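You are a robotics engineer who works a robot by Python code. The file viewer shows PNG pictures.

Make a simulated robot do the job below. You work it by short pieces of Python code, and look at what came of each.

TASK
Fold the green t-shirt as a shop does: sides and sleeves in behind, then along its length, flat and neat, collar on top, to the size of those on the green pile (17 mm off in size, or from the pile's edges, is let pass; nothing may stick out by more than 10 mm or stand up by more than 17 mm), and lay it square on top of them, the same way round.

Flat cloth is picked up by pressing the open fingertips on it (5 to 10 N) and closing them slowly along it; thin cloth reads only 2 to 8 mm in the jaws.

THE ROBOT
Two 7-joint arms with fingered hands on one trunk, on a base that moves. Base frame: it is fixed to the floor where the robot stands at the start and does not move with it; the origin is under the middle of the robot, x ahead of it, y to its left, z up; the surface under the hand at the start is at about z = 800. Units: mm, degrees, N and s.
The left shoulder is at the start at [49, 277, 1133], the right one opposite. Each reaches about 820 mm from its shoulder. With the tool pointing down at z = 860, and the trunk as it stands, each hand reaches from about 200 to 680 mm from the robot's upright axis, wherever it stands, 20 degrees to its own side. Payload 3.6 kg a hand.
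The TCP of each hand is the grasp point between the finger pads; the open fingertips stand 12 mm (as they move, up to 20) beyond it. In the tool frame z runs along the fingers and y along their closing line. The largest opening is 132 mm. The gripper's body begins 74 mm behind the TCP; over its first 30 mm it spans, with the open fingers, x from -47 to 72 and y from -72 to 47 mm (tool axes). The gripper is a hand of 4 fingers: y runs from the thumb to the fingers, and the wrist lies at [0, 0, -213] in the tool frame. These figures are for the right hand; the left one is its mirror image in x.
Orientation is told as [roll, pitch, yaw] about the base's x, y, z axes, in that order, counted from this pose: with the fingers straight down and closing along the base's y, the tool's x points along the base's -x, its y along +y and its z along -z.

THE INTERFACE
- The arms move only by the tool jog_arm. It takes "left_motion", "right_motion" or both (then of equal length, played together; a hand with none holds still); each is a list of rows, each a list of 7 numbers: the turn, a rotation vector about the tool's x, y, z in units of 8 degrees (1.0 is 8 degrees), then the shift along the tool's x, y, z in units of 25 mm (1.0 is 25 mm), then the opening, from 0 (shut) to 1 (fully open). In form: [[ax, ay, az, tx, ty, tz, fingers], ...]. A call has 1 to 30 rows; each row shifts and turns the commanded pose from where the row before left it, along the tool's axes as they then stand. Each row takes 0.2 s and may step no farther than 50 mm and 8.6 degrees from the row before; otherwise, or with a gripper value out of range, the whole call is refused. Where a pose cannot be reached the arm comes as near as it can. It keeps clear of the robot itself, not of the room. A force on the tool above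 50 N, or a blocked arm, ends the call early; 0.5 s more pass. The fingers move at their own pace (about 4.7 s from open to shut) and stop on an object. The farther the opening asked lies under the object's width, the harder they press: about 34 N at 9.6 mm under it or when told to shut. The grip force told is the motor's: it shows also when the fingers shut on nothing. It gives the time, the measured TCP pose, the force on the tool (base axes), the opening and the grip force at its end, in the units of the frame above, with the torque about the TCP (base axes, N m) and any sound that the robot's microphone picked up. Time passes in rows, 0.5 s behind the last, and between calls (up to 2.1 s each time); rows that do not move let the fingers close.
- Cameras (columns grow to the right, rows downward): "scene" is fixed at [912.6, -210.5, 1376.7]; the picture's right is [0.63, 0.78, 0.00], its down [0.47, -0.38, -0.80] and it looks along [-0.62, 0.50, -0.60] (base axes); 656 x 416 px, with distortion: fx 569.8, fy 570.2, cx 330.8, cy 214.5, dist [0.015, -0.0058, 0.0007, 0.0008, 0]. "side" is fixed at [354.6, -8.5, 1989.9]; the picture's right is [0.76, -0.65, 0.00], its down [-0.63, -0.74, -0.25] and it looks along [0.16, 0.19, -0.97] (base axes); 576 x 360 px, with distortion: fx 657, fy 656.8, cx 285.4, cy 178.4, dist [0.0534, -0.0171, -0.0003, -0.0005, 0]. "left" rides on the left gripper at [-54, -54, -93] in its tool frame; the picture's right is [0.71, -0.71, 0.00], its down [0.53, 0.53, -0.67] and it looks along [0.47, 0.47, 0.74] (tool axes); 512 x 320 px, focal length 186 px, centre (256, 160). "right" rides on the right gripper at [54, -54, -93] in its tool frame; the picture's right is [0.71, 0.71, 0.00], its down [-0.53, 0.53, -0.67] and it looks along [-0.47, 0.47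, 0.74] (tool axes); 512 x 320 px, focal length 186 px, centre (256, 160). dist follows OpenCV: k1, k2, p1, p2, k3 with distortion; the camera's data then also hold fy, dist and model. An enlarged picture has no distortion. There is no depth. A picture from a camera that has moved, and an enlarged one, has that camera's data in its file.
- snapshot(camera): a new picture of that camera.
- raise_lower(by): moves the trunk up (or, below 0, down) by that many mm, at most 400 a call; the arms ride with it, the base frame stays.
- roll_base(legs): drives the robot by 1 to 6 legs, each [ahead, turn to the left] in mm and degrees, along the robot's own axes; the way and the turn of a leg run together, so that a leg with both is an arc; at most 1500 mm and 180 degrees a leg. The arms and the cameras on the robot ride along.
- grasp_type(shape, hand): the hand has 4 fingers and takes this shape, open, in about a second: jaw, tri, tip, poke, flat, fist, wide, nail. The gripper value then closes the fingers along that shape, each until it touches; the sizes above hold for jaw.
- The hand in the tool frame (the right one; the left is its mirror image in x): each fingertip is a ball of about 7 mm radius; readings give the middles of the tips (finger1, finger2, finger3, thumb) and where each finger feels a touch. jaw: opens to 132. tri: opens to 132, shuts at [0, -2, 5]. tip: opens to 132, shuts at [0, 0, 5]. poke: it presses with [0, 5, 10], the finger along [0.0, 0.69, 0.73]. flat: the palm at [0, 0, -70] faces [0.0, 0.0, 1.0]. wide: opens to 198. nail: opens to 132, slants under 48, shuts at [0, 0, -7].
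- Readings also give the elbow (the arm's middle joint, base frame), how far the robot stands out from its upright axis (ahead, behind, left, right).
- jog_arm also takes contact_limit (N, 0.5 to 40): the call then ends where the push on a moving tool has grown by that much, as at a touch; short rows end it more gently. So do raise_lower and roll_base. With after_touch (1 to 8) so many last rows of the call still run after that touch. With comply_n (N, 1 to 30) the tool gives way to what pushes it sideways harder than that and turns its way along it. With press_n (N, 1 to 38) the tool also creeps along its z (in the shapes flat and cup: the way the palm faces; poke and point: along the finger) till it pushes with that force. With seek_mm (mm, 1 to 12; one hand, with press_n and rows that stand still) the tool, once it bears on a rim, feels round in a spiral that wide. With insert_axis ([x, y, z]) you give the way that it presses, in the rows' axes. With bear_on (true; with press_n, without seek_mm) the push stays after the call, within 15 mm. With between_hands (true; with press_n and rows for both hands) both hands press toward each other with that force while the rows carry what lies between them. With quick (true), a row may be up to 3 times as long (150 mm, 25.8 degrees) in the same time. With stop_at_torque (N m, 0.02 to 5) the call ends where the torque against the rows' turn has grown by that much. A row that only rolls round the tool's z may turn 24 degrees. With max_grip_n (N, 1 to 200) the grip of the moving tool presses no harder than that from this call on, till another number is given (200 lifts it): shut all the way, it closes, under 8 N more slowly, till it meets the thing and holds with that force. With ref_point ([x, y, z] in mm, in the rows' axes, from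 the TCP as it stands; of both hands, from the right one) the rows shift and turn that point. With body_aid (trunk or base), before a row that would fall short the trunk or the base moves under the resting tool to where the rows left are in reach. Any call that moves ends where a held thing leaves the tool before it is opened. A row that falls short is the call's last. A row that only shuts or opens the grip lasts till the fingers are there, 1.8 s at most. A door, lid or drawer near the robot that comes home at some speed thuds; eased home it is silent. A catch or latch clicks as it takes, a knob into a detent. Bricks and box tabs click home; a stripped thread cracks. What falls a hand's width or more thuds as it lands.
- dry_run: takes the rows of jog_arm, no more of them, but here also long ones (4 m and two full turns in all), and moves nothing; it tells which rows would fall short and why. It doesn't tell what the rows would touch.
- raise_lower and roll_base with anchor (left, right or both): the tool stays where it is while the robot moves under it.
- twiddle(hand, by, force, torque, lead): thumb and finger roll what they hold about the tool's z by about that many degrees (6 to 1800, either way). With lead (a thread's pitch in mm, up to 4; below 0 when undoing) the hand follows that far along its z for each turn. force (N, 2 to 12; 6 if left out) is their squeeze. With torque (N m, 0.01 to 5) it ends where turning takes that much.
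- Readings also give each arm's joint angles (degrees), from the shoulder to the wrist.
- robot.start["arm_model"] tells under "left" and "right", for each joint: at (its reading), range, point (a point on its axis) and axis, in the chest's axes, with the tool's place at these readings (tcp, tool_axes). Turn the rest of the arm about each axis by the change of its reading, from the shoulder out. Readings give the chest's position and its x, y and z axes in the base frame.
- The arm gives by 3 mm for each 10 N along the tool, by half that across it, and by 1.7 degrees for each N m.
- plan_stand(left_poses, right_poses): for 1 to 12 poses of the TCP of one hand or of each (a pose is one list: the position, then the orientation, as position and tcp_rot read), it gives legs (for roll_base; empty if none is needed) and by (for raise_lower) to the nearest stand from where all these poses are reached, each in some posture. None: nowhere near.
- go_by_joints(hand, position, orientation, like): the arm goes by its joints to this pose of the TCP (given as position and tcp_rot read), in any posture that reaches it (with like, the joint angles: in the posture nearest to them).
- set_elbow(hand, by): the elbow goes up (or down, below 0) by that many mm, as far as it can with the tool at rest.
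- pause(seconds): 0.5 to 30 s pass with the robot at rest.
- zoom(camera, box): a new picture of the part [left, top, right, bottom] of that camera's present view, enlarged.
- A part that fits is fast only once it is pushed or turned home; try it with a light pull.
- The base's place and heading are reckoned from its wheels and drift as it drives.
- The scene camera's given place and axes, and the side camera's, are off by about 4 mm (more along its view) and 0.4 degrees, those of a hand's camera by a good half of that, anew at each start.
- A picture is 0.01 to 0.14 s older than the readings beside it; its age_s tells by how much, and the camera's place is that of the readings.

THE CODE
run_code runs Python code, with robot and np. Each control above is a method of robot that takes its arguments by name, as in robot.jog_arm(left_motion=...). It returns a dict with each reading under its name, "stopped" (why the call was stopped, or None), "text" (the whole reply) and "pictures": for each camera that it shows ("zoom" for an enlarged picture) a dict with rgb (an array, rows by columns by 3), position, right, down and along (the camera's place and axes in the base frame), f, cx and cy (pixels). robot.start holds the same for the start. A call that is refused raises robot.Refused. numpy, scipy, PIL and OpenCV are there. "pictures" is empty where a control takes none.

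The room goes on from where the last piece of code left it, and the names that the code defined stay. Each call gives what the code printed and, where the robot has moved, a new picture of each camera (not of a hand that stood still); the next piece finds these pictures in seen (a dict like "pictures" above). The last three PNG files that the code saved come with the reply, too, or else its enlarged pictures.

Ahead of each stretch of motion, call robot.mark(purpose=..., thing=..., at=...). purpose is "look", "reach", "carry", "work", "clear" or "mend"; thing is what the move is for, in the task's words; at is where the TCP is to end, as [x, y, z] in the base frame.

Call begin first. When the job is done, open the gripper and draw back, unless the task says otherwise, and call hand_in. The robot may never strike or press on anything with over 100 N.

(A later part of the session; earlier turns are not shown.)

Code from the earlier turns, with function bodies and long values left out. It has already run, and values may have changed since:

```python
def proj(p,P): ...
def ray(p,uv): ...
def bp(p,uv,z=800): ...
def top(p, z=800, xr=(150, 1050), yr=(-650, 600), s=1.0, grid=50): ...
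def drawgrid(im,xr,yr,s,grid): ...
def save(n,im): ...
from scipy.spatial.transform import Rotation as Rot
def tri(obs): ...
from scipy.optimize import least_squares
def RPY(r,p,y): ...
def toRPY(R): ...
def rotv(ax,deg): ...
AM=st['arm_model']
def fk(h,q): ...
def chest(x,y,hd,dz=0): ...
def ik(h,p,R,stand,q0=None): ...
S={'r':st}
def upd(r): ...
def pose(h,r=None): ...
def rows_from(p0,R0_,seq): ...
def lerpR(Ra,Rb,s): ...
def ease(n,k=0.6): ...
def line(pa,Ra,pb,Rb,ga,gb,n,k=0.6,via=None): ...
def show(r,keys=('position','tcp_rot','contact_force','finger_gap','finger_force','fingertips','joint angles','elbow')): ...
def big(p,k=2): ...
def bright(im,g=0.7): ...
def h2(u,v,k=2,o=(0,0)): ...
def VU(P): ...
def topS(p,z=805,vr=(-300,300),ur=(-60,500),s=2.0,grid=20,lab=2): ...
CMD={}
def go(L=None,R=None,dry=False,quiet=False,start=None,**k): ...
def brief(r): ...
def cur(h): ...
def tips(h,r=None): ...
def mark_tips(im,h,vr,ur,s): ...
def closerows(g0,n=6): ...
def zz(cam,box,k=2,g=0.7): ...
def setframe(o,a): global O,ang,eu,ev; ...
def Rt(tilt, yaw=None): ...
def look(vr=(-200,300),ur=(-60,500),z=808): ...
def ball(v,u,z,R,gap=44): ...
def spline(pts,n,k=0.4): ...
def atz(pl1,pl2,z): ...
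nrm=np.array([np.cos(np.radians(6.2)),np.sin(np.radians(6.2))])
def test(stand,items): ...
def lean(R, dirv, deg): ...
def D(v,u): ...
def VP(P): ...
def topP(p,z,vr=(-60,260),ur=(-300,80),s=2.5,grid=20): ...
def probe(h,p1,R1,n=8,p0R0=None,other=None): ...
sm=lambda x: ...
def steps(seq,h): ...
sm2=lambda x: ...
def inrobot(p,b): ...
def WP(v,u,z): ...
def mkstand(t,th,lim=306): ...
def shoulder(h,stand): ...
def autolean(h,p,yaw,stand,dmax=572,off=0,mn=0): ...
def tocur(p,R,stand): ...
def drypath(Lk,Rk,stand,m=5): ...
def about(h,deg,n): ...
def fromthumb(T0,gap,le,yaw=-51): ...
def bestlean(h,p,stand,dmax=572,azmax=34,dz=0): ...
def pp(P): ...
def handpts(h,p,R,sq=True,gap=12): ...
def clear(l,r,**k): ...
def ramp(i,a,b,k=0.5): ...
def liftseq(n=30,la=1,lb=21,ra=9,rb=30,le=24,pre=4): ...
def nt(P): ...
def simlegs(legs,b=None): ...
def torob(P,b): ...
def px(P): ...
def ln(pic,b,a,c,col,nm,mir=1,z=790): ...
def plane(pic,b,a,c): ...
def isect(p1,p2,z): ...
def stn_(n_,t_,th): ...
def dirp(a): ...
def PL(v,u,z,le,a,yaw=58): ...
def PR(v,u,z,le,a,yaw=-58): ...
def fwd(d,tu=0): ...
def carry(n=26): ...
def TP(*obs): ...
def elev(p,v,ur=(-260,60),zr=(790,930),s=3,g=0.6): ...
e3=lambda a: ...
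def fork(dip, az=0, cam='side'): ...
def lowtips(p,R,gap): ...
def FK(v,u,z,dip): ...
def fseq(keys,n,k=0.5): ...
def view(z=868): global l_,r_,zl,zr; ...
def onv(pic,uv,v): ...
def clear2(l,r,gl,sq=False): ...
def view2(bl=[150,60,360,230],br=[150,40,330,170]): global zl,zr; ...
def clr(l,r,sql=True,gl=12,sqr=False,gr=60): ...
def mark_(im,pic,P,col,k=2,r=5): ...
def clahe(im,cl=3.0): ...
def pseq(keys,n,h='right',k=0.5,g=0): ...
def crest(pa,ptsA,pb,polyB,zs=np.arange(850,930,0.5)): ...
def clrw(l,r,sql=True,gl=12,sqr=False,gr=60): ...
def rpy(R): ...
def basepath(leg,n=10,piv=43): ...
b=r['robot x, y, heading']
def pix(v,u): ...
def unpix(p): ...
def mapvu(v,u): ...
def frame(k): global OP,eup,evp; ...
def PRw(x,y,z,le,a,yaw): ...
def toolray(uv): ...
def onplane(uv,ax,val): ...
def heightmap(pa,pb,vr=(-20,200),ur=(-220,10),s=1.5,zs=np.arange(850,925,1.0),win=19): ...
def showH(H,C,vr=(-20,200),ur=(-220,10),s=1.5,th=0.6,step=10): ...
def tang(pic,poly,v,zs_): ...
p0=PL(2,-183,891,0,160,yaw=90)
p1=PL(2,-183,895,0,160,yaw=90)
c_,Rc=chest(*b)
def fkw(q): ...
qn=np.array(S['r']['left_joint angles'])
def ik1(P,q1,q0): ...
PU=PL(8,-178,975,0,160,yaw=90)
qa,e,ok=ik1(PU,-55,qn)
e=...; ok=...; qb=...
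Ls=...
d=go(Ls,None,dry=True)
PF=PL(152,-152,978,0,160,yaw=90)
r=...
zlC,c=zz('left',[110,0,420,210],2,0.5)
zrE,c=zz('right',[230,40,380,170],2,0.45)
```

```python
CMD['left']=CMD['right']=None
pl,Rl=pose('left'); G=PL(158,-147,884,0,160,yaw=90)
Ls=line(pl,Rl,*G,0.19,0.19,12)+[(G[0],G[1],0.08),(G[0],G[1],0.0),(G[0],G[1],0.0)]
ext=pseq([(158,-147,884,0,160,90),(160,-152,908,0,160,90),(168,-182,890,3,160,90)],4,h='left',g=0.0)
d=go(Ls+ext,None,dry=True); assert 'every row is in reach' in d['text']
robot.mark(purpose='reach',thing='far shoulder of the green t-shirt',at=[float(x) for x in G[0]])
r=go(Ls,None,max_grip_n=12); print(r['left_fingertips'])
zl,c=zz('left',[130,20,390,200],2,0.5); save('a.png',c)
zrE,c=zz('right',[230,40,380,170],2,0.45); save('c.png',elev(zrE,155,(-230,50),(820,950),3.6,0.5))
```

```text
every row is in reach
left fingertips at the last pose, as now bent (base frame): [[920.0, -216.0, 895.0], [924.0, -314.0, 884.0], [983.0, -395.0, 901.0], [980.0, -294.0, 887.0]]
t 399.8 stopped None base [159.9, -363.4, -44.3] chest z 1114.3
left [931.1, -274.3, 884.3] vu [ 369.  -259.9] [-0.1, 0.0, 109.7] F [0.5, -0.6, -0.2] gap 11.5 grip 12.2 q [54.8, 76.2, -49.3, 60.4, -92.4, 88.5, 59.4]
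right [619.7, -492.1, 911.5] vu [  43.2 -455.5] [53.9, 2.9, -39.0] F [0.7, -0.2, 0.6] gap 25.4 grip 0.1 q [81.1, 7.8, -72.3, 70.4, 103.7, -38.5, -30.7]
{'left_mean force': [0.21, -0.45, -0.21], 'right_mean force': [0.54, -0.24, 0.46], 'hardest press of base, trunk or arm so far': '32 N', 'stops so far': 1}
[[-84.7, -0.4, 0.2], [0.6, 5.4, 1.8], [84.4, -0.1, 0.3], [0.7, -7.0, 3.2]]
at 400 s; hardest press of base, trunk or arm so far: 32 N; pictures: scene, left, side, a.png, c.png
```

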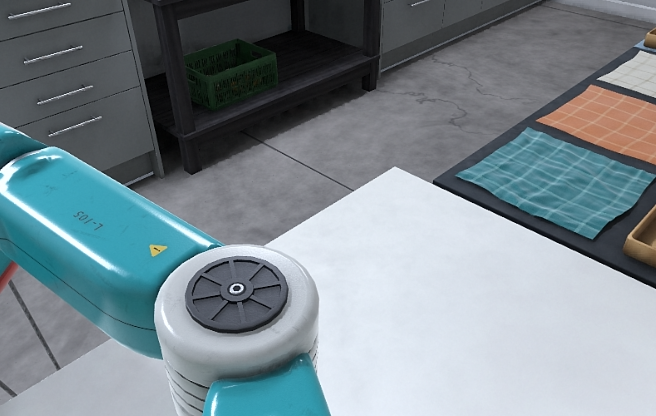

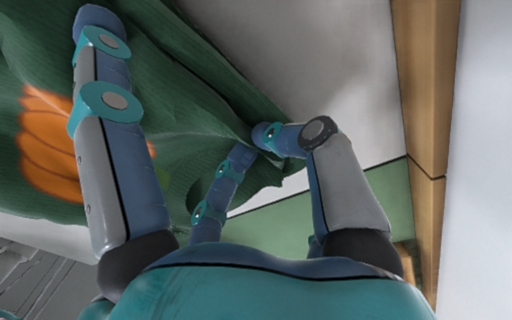

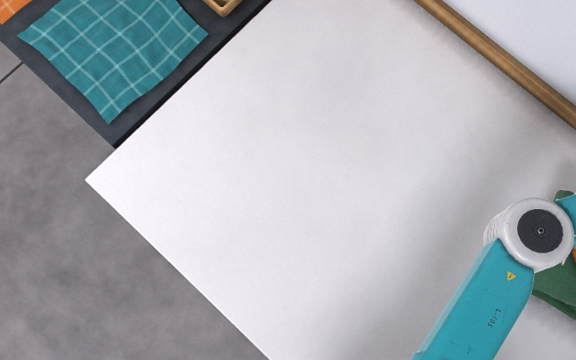

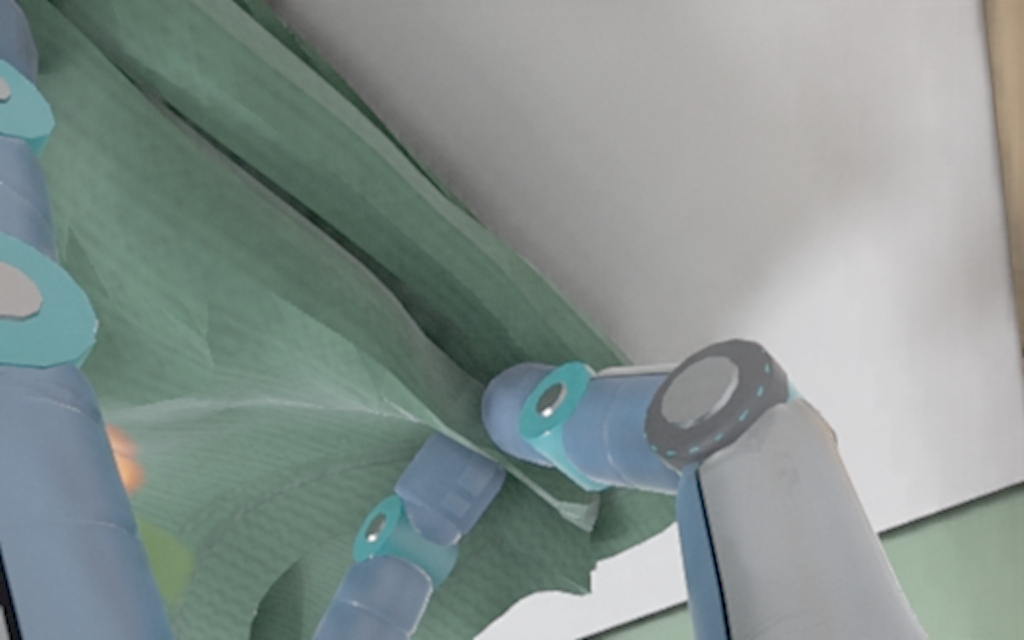

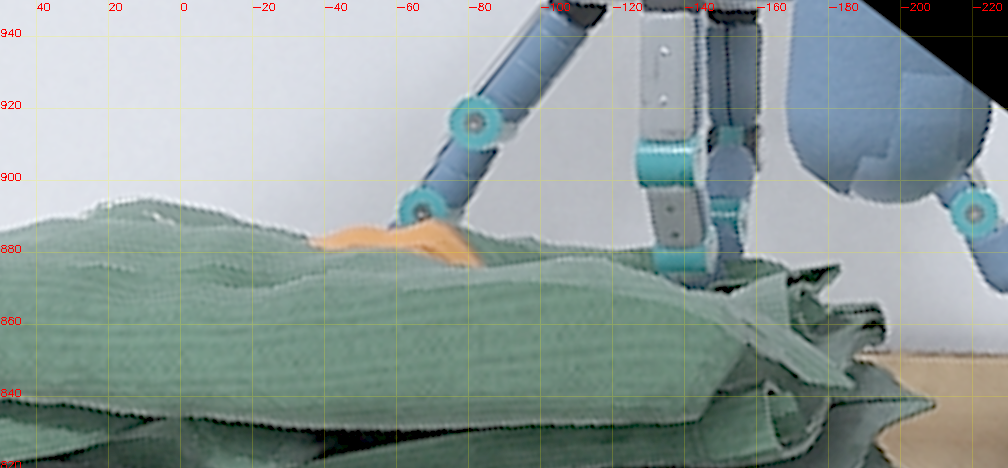

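```python
Ls=pseq([(158,-147,884,0,160,90),(159,-151,906,0,160,90),(165,-172,909,1,160,90),(167,-179,890,2,160,90)],13,h='left')
d=go(Ls,None,dry=True); assert 'every row is in reach' in d['text']
robot.mark(purpose='work',thing='far shoulder of the green t-shirt, drawn out over the hem',at=[float(x) for x in Ls[-1][0]])
r=go(Ls,None); print(r['left_fingertips'])
zl,c=zz('left',[60,0,390,230],2,0.5); save('a.png',c)
save('b.png',topP(zl,880,(60,210),(-230,-80),6,10))
zrE,c=zz('right',[230,40,380,170],2,0.45); save('c.png',np.vstack([elev(zrE,0,(-250,30),(800,930),3.6,0.5),elev(zrE,155,(-230,50),(820,950),3.6,0.5)]))
```

```text
every row is in reach
left fingertips at the last pose, as now bent (base frame): [[922.0, -223.0, 889.0], [944.0, -304.0, 888.0], [978.0, -381.0, 891.0], [958.0, -299.0, 887.0]]
t 402.8 stopped None base [159.9, -363.4, -44.3] chest z 1114.3
left [950.3, -301.4, 890.2] vu [ 386.3 -288.3] [-1.6, 0.6, 109.2] F [-0.2, -0.5, -0.3] gap 11.5 grip 11.7 q [60.5, 70.6, -50.9, 52.2, -96.0, 89.0, 56.9]
right [619.7, -492.1, 911.5] vu [  43.2 -455.5] [53.9, 2.9, -39.0] F [0.4, -0.1, 0.2] gap 25.4 grip 0.2 q [81.1, 7.8, -72.3, 70.4, 103.7, -38.5, -30.7]
{'hardest press of base, trunk or arm so far': '32 N', 'stops so far': 1}
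[[-74.9, 0.9, 4.4], [0.6, 5.4, 1.8], [75.5, -0.9, 3.6], [0.7, -7.0, 3.2]]
at 404 s; hardest press of base, trunk or arm so far: 32 N; pictures: scene, left, side, a.png, b.png, c.png
```

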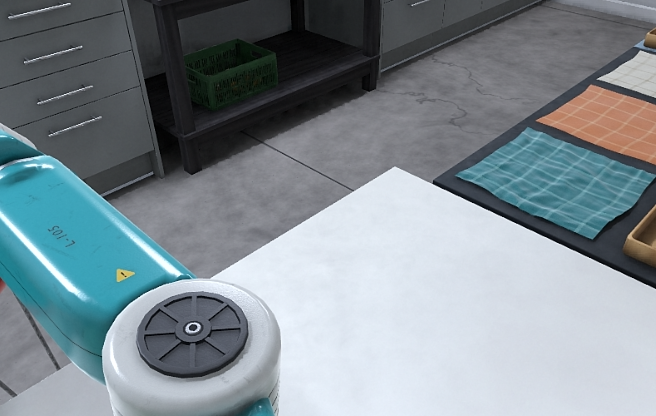

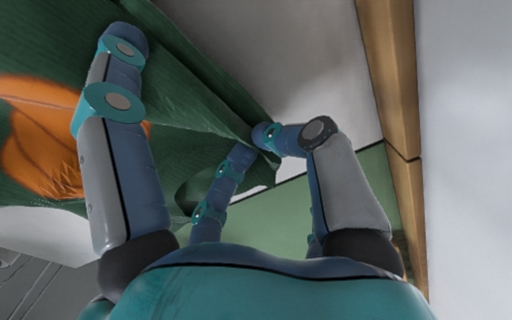

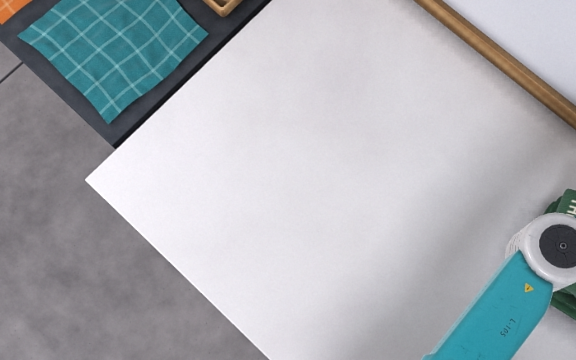

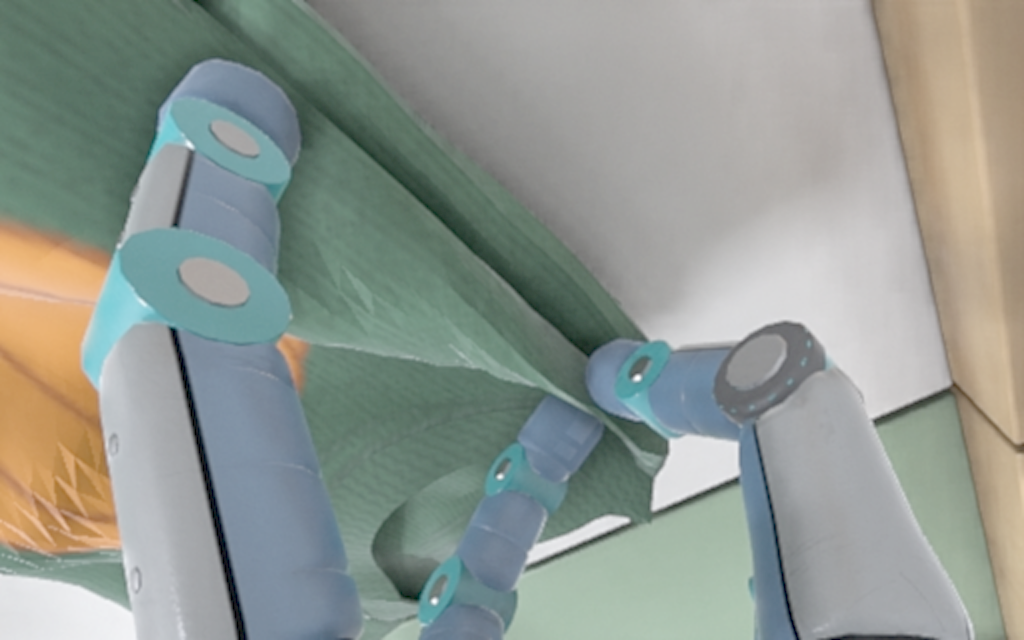

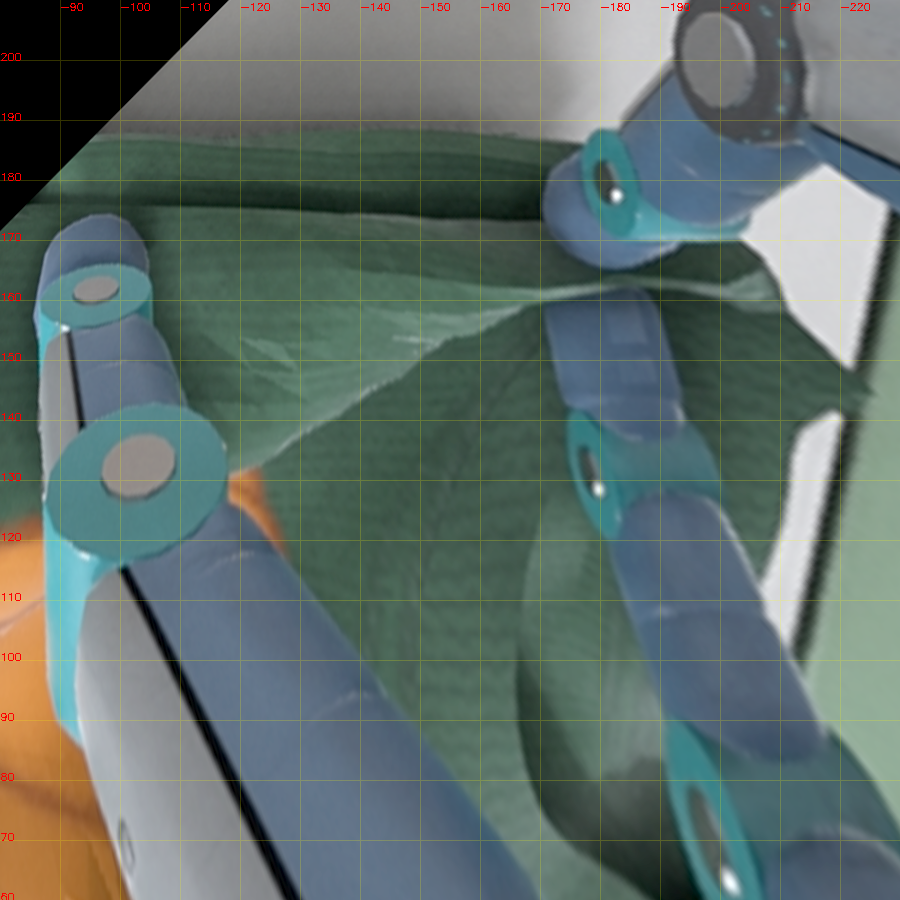

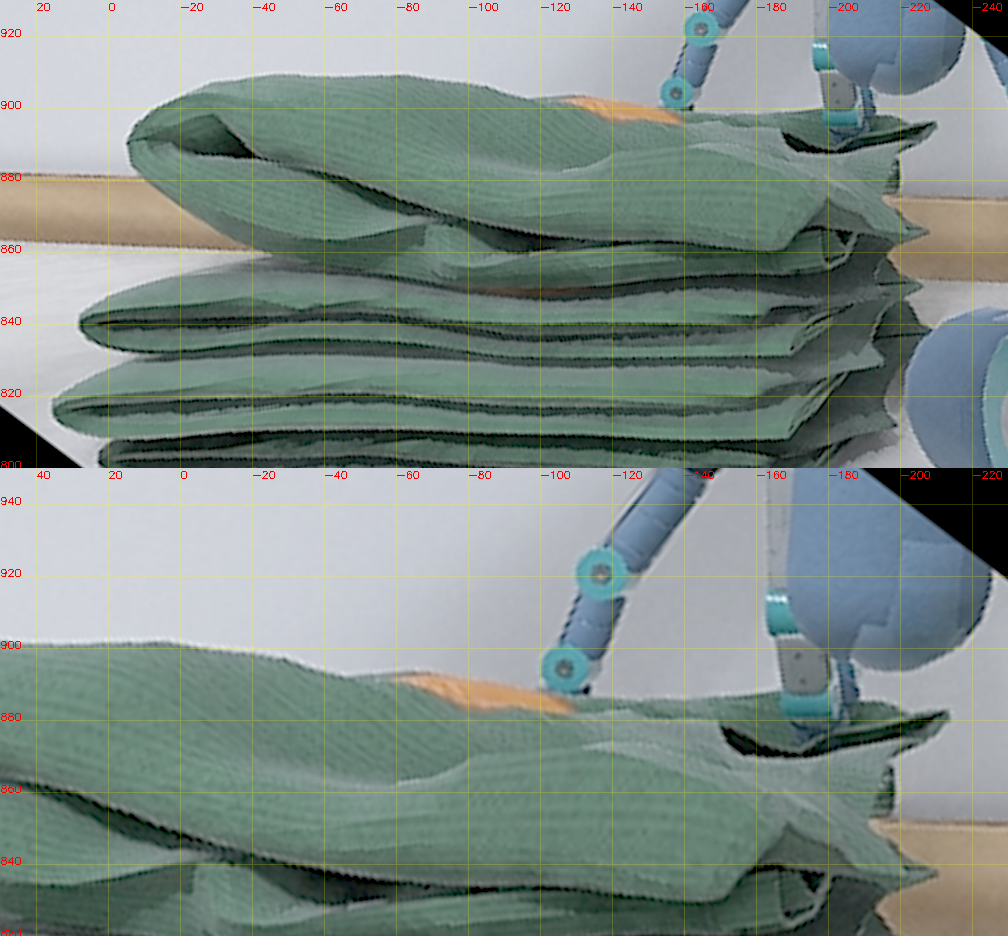

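```python
zs,c=zz('side',[480,170,576,330],2,0.7); save('a.png',c)
frame(0); save('b.png',topP(zs,880,(-60,220),(-120,60),3.2,20)); frame(1)
l_=robot.snapshot(camera='left')['pictures']['left']; save('c.png',bright(big(l_,2),0.5))
```

```text
at 407 s; hardest press of base, trunk or arm so far: 32 N; pictures: a.png, b.png, c.png
```

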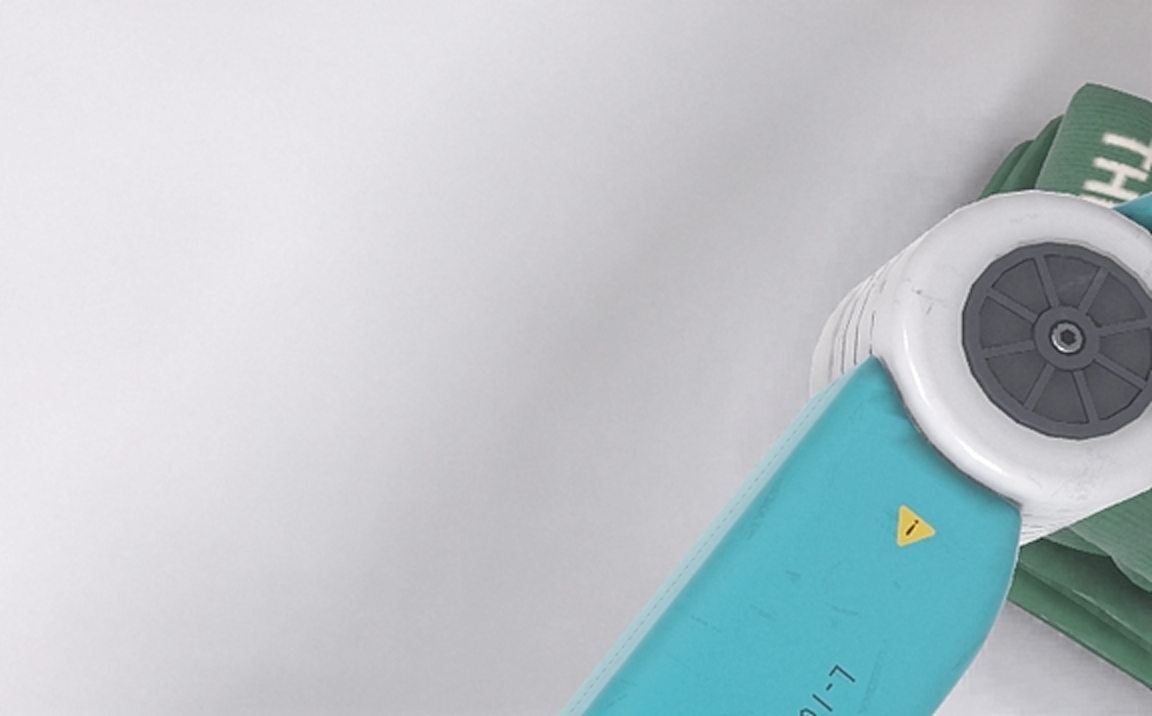

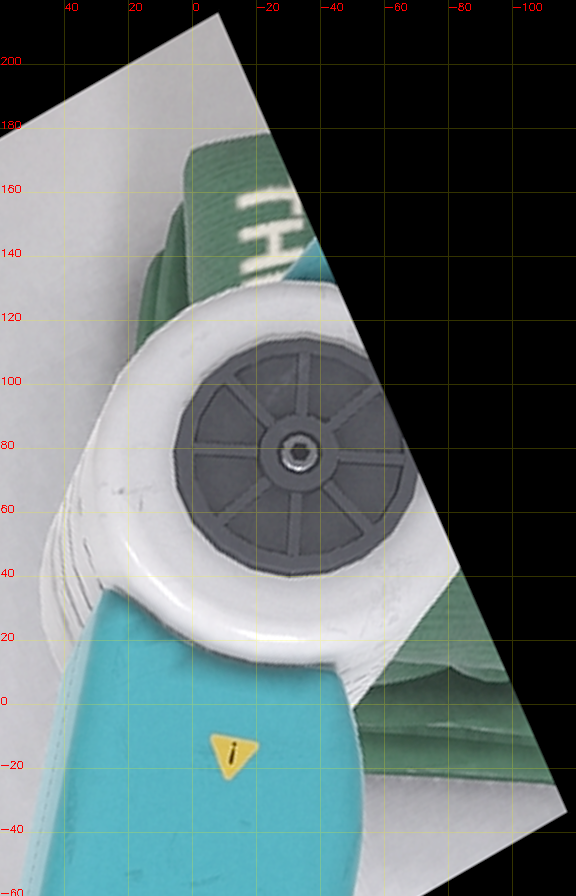

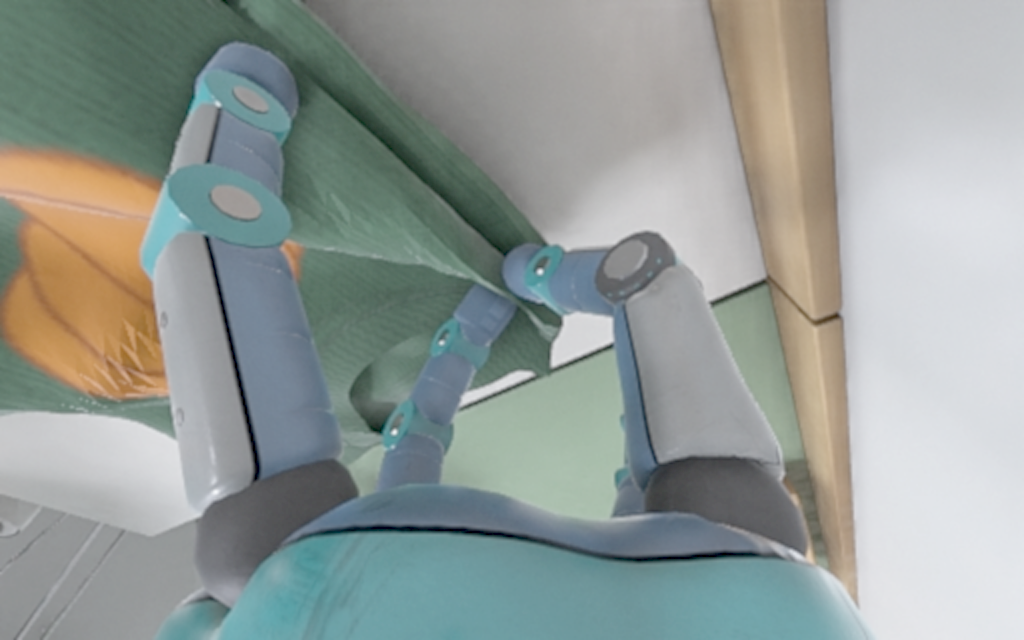

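```python
CMD['left']=CMD['right']=None
p0=PL(166,-174,886,2,160,yaw=90); p1=PL(166,-174,890,2,160,yaw=90)
Ls=pseq([(167,-179,890,2,160,90),(166,-174,886,2,160,90)],3,h='left')+[(p0[0],p0[1],0.15),(p0[0],p0[1],0.18),(p1[0],p1[1],0.2)]
Ls+=pseq([(166,-174,890,2,160,90,0.2),(163,-171,930,3,160,86,0.4),(130,-140,1000,9,163,62,0.9),(98,-108,1025,14,165,45,1.0)],20,h='left')
print(steps(Ls,'left'))
d=go(Ls,None,dry=True); assert 'every row is in reach' in d['text']
robot.mark(purpose='clear',thing='far shoulder of the green t-shirt',at=[float(x) for x in Ls[-1][0]])
r=go(Ls,None)
zl,_=zz('left',[120,0,380,210],2,0.55); save('a.png',topP(zl,880,(-60,220),(-250,50),3.2,20))
zrE,c=zz('right',[230,40,380,170],2,0.45); save('c.png',np.vstack([elev(zrE,0,(-250,30),(800,930),3.6,0.5),elev(zrE,120,(-230,50),(820,950),3.6,0.5)]))
print(VP(zl['position']),zl['position'])
```

```text
(np.float64(3.9), np.float64(12.0))
every row is in reach
left fingertips at the last pose, as now bent (base frame): [[893.0, -189.0, 1030.0], [856.0, -254.0, 1022.0], [831.0, -325.0, 1012.0], [869.0, -260.0, 1024.0]]
t 414.7 stopped None base [159.9, -363.4, -44.3] chest z 1114.3
left [860.8, -256.3, 1025.1] vu [ 300.2 -237. ] [-12.6, -7.0, 65.5] F [0.2, -0.6, -0.5] gap 130.3 grip 0.0 q [55.5, 100.7, -43.9, 98.0, -88.7, 89.3, 34.3]
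right [619.5, -492.0, 911.6] vu [  43.  -455.3] [53.9, 2.9, -39.0] F [0.4, -0.3, 0.5] gap 25.4 grip 0.1 q [81.1, 7.8, -72.3, 70.4, 103.7, -38.5, -30.7]
{'hardest press of base, trunk or arm so far': '32 N', 'stops so far': 1}
[[148.6 -99.9]] [ 907.4 -232.2 1133.3]
at 415 s; hardest press of base, trunk or arm so far: 32 N; pictures: scene, left, side, a.png, c.png
```

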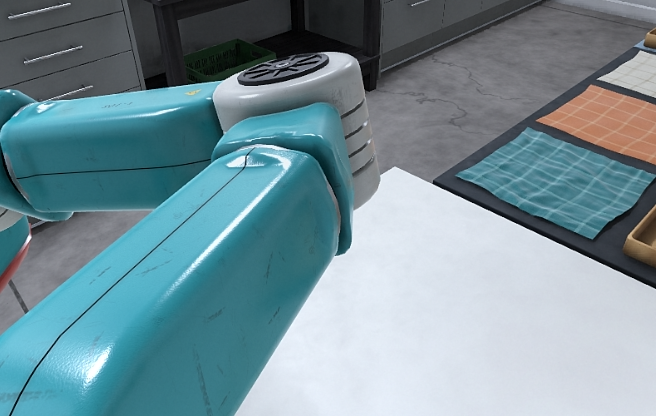

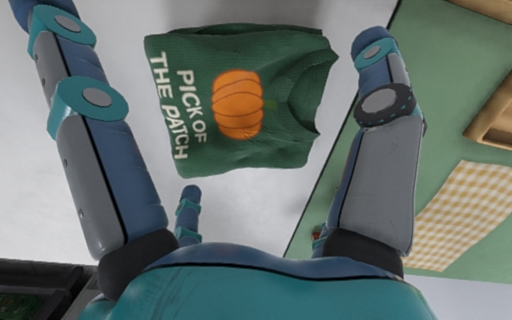

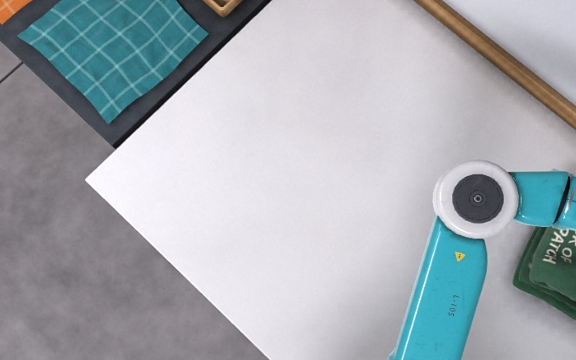

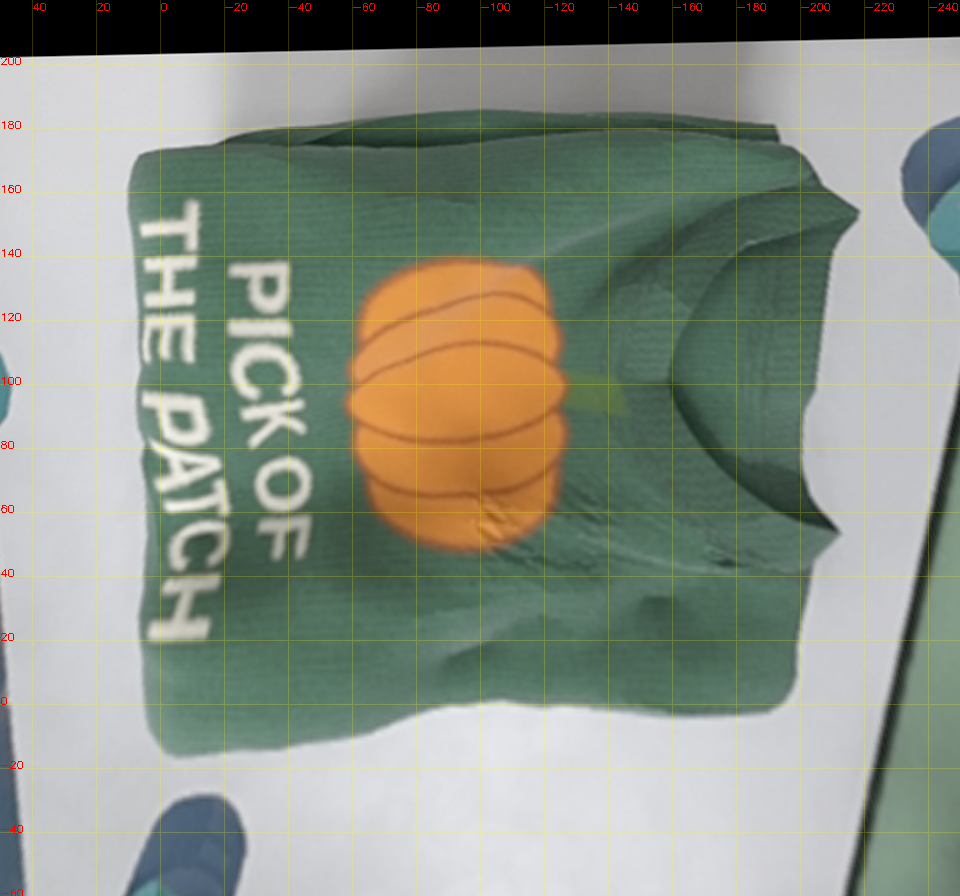

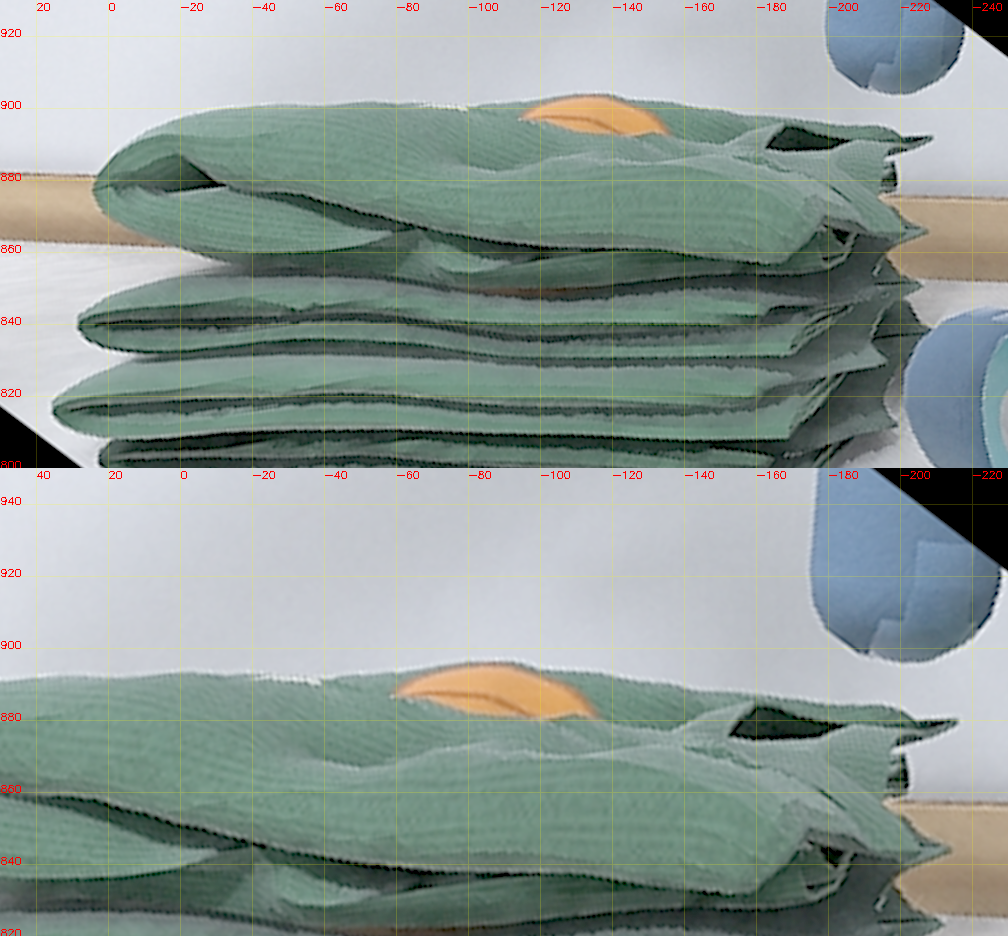

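```python
zlOV3=zl; zr_ref=zrE
T1=PL(24,-20,935,0,160,yaw=45)
robot.mark(purpose='work',thing='near fold corner of the green t-shirt, patted flat',at=[float(x) for x in WP(24,-20,884)])
r=upd(robot.grasp_type(shape='jaw',hand='left'))
CMD['left']=CMD['right']=None
Ls=pseq([(98,-108,1025,14,165,45),(55,-55,985,6,162,45),(24,-20,935,0,160,45)],16,h='left',g=0.3)
ext=pseq([(24,-20,935,0,160,45),(24,-20,880,0,160,45)],3,h='left',g=0.3)
d=go(Ls+ext,None,dry=True); assert 'every row is in reach' in d['text']
r=go(Ls,None); print(r['left_fingertips'])
zrE,c=zz('right',[230,20,400,170],2,0.45); save('c.png',elev(zrE,20,(-240,40),(800,960),3.6,0.5))
```

```text
every row is in reach
left fingertips at the last pose, as now bent (base frame): [[795.0, -130.0, 876.0], [698.0, -165.0, 876.0], [732.0, -264.0, 876.0], [829.0, -228.0, 876.0]]
t 419.3 stopped None base [159.9, -363.4, -44.3] chest z 1114.3
left [763.8, -196.9, 935.8] vu [ 207.5 -171. ] [0.0, 0.0, 64.4] F [0.2, -0.6, -0.2] gap 39.4 grip 0.0 q [41.4, 116.9, -54.1, 113.6, -71.3, 69.3, 30.3]
right [619.6, -492.0, 911.6] vu [  43.1 -455.3] [53.9, 2.9, -39.0] F [0.5, -0.3, 0.1] gap 25.4 grip 0.0 q [81.1, 7.8, -72.3, 70.4, 103.7, -38.5, -30.7]
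{'hardest press of base, trunk or arm so far': '32 N', 'stops so far': 1}
[[-25.9, -0.6, 5.0], [0.7, 26.5, 5.1], [26.5, -0.2, 5.1], [-0.1, -27.6, 4.6]]
at 419 s; hardest press of base, trunk or arm so far: 32 N; pictures: scene, left, side, c.png
```

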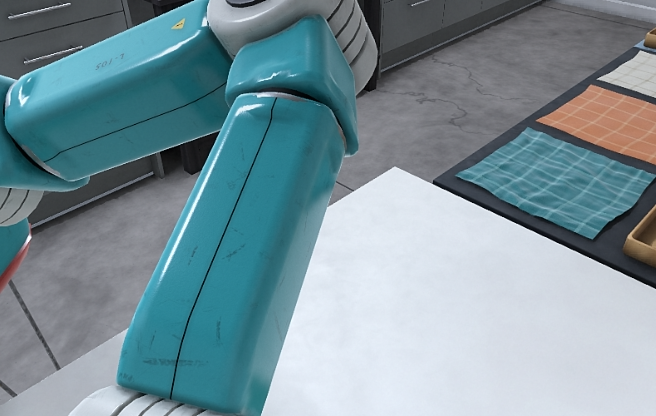

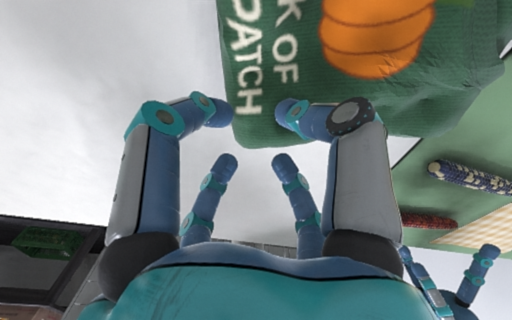

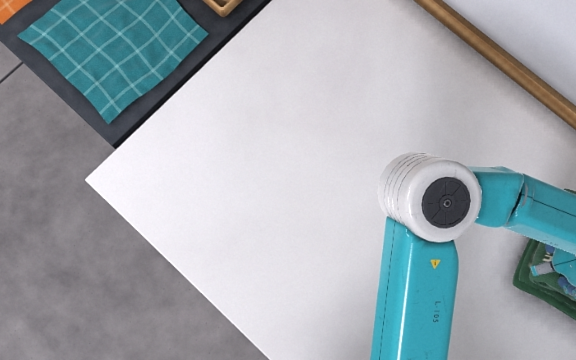

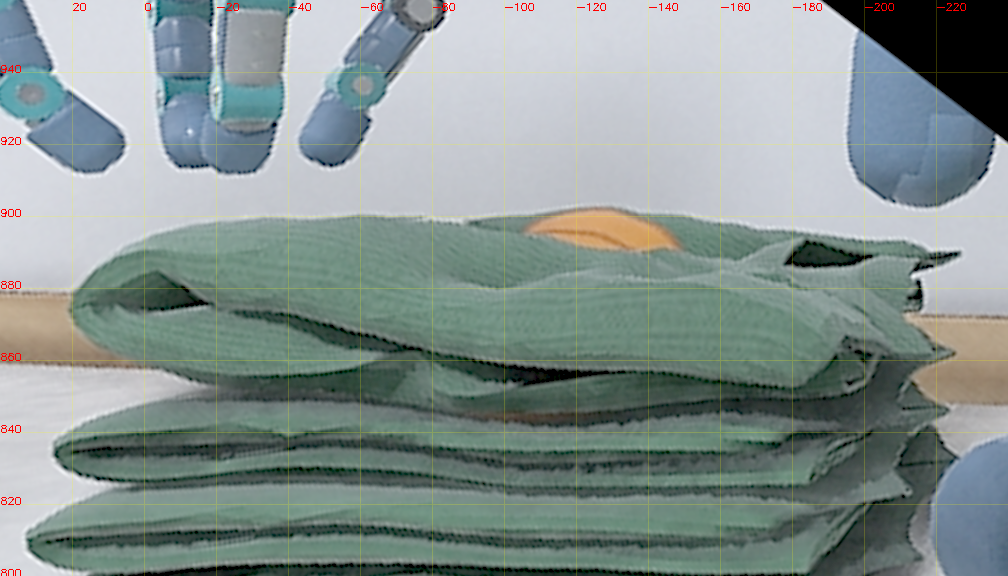

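```python
CMD['left']=CMD['right']=None
Ls=pseq([(24,-20,935.8,0,160,45),(23,-26,922,0,160,45),(22,-25,880,0,160,45)],12,h='left',g=0.3)
d=go(Ls,None,dry=True); assert 'every row is in reach' in d['text']
r=go(Ls,None,contact_limit=5)
zrE,c=zz('right',[230,20,400,170],2,0.45); save('c.png',elev(zrE,0,(-250,30),(800,930),3.6,0.5))
```

```text
every row is in reach
left fingertips at the last pose, as now bent (base frame): [[774.0, -179.0, 875.0], [740.0, -191.0, 875.0], [752.0, -226.0, 875.0], [787.0, -214.0, 875.0]]
t 422.1 stopped None base [159.9, -363.4, -44.3] chest z 1114.3
left [762.7, -201.7, 880.8] vu [ 206.1 -175.7] [0.0, -0.1, 64.5] F [-0.3, -0.8, 0.4] gap 39.4 grip 0.1 q [37.3, 111.7, -56.7, 113.9, -77.8, 63.2, 34.0]
right [619.6, -492.0, 911.6] vu [  43.1 -455.3] [53.9, 2.9, -39.0] F [0.5, -0.4, 0.2] gap 25.4 grip 0.1 q [81.1, 7.8, -72.3, 70.4, 103.7, -38.5, -30.7]
{'hardest press of base, trunk or arm so far': '32 N', 'stops so far': 1}
at 422 s; hardest press of base, trunk or arm so far: 32 N; pictures: scene, left, side, c.png
```

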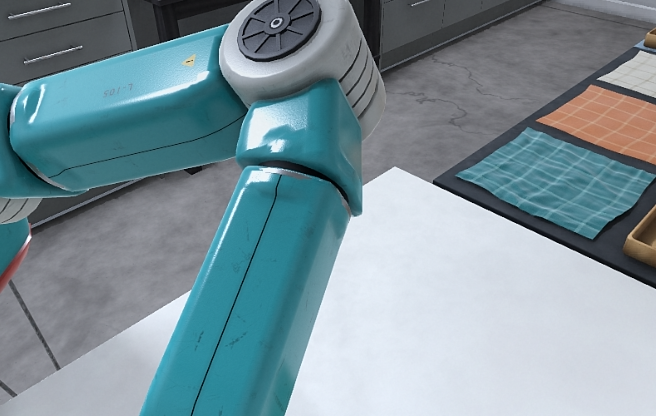

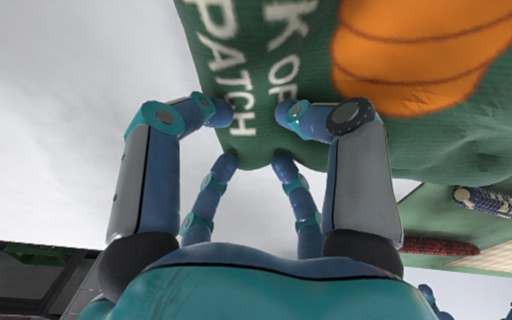

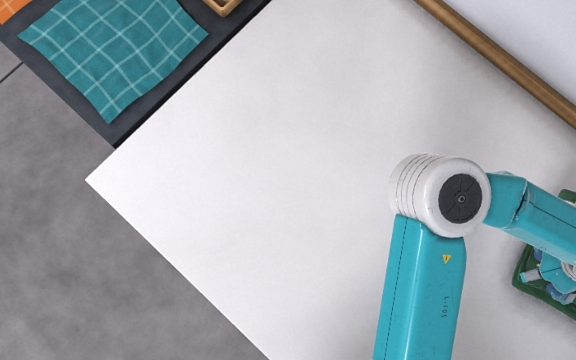

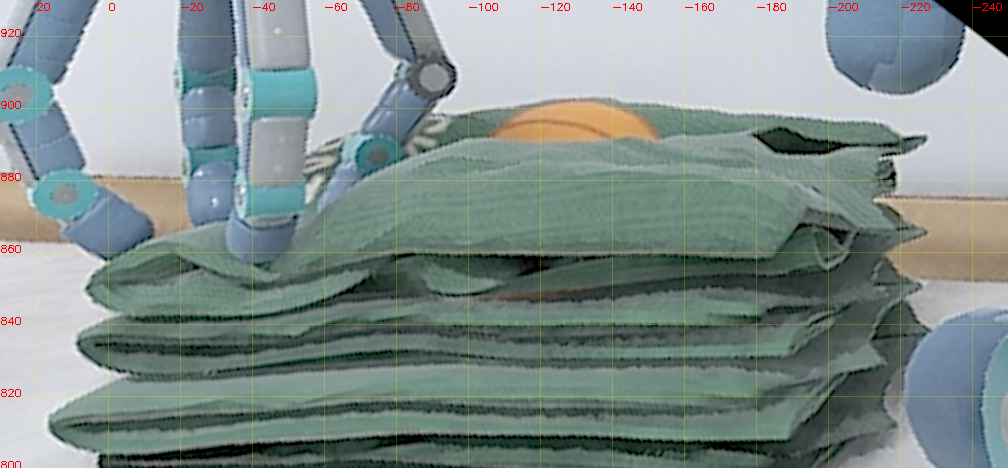

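```python
CMD['left']=CMD['right']=None
Ls=pseq([(22,-25,880.8,0,160,45),(23,-26,915,0,160,45),(60,-52,945,0,160,45),(112,-88,940,0,160,45)],16,h='left',g=0.3)
d=go(Ls,None,dry=True); assert 'every row is in reach' in d['text']
robot.mark(purpose='reach',thing='domed chest of the green t-shirt',at=[float(x) for x in Ls[-1][0]])
r=go(Ls,None)
zrE,c=zz('right',[230,20,400,170],2,0.45); save('c.png',np.vstack([elev(zr_ref,0,(-250,30),(820,930),3.6,0.5),elev(zrE,0,(-250,30),(820,930),3.6,0.5)]))
```

```text
every row is in reach
left fingertips at the last pose, as now bent (base frame): [[881.0, -210.0, 934.0], [846.0, -222.0, 934.0], [858.0, -257.0, 934.0], [894.0, -245.0, 934.0]]
t 425.8 stopped None base [159.9, -363.4, -44.3] chest z 1113.9
left [870.3, -233.0, 938.7] vu [ 311.3 -214.5] [0.0, 0.1, 64.3] F [-0.2, -0.6, -0.4] gap 39.4 grip 0.1 q [51.4, 95.3, -51.7, 84.4, -80.3, 86.0, 22.2]
right [619.8, -492.0, 911.5] vu [  43.3 -455.4] [53.9, 2.9, -39.0] F [0.5, -0.4, 0.1] gap 25.4 grip 0.0 q [81.2, 7.8, -72.3, 70.4, 103.7, -38.5, -30.7]
{'hardest press of base, trunk or arm so far': '32 N', 'stops so far': 1}
at 426 s; hardest press of base, trunk or arm so far: 32 N; pictures: scene, left, side, c.png
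```

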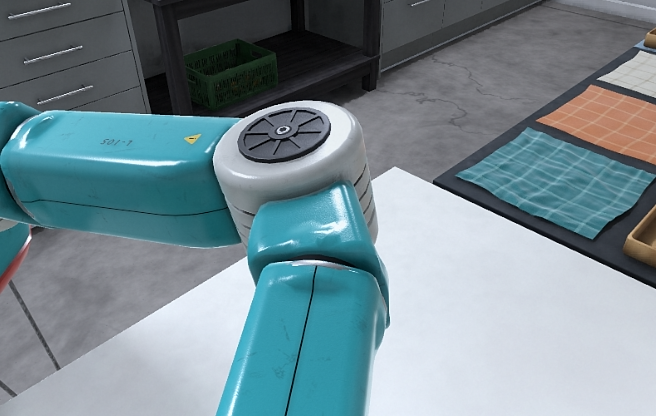

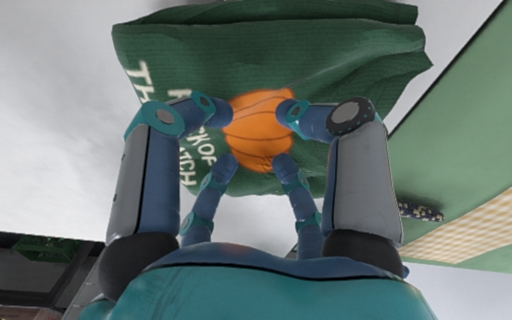

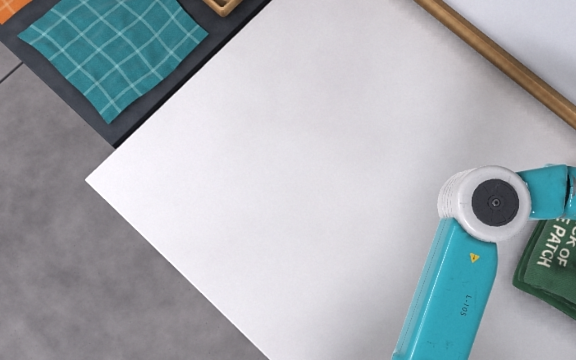

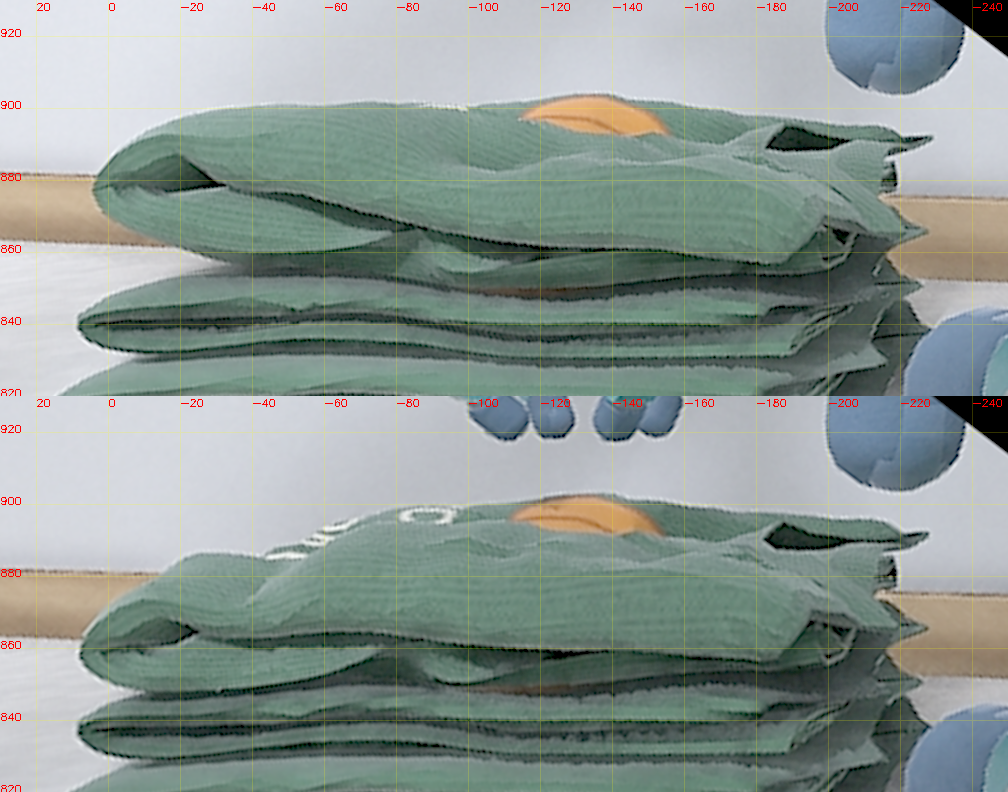

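```python
def pat(cur,spot,nxt,zlow=882,yaw=45,g=0.3,ztr=935):
    # from cur (v,u,z) down onto spot, up, and over to nxt
    dn=pseq([(*cur,0,160,yaw),(*spot,915,0,160,yaw),(*spot,zlow,0,160,yaw)],10,h='left',g=g)
    up=pseq([(*spot,zlow,0,160,yaw),(*spot,912,0,160,yaw),((spot[0]+nxt[0])/2,(spot[1]+nxt[1])/2,ztr+3,0,160,yaw),(*nxt,ztr,0,160,yaw)],13,h='left',g=g)
    return dn+[dn[-1]]+up
CMD['left']=CMD['right']=None
Ls=pat((112,-88,938.7),(113,-90),(148,-145))
print(steps(Ls,'left'))
d=go(Ls,None,dry=True); assert 'every row is in reach' in d['text']
robot.mark(purpose='work',thing='domed chest of the green t-shirt, patted flat',at=[float(x) for x in WP(113,-90,882)])
zr_ref=zrE
r=go(Ls,None)
zrE,c=zz('right',[230,20,400,170],2,0.45); save('c.png',np.vstack([elev(zr_ref,0,(-250,30),(820,930),3.6,0.5),elev(zrE,0,(-250,30),(820,930),3.6,0.5)]))
l_=robot.snapshot(camera='left')['pictures']['left']; save('a.png',bright(big(l_,2),0.5))
```

```text
(np.float64(0.2), np.float64(12.4))
every row is in reach
left fingertips at the last pose, as now bent (base frame): [[932.0, -251.0, 930.0], [897.0, -264.0, 930.0], [909.0, -298.0, 930.0], [945.0, -286.0, 930.0]]
t 431.0 stopped None base [159.9, -363.4, -44.3] chest z 1113.9
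left [919.9, -274.6, 935.2] vu [ 357.8 -259.4] [0.1, 0.1, 64.8] F [0.0, -0.6, -0.8] gap 39.6 grip 0.0 q [60.4, 81.2, -52.7, 65.1, -88.3, 92.3, 17.0]
right [619.7, -492.2, 911.7] vu [  43.2 -455.6] [53.9, 2.9, -39.0] F [0.6, -0.4, 0.1] gap 25.4 grip 0.0 q [81.2, 7.8, -72.3, 70.4, 103.7, -38.5, -30.7]
{'hardest press of base, trunk or arm so far': '32 N', 'stops so far': 1}
at 431 s; hardest press of base, trunk or arm so far: 32 N; pictures: scene, left, side, c.png, a.png
```

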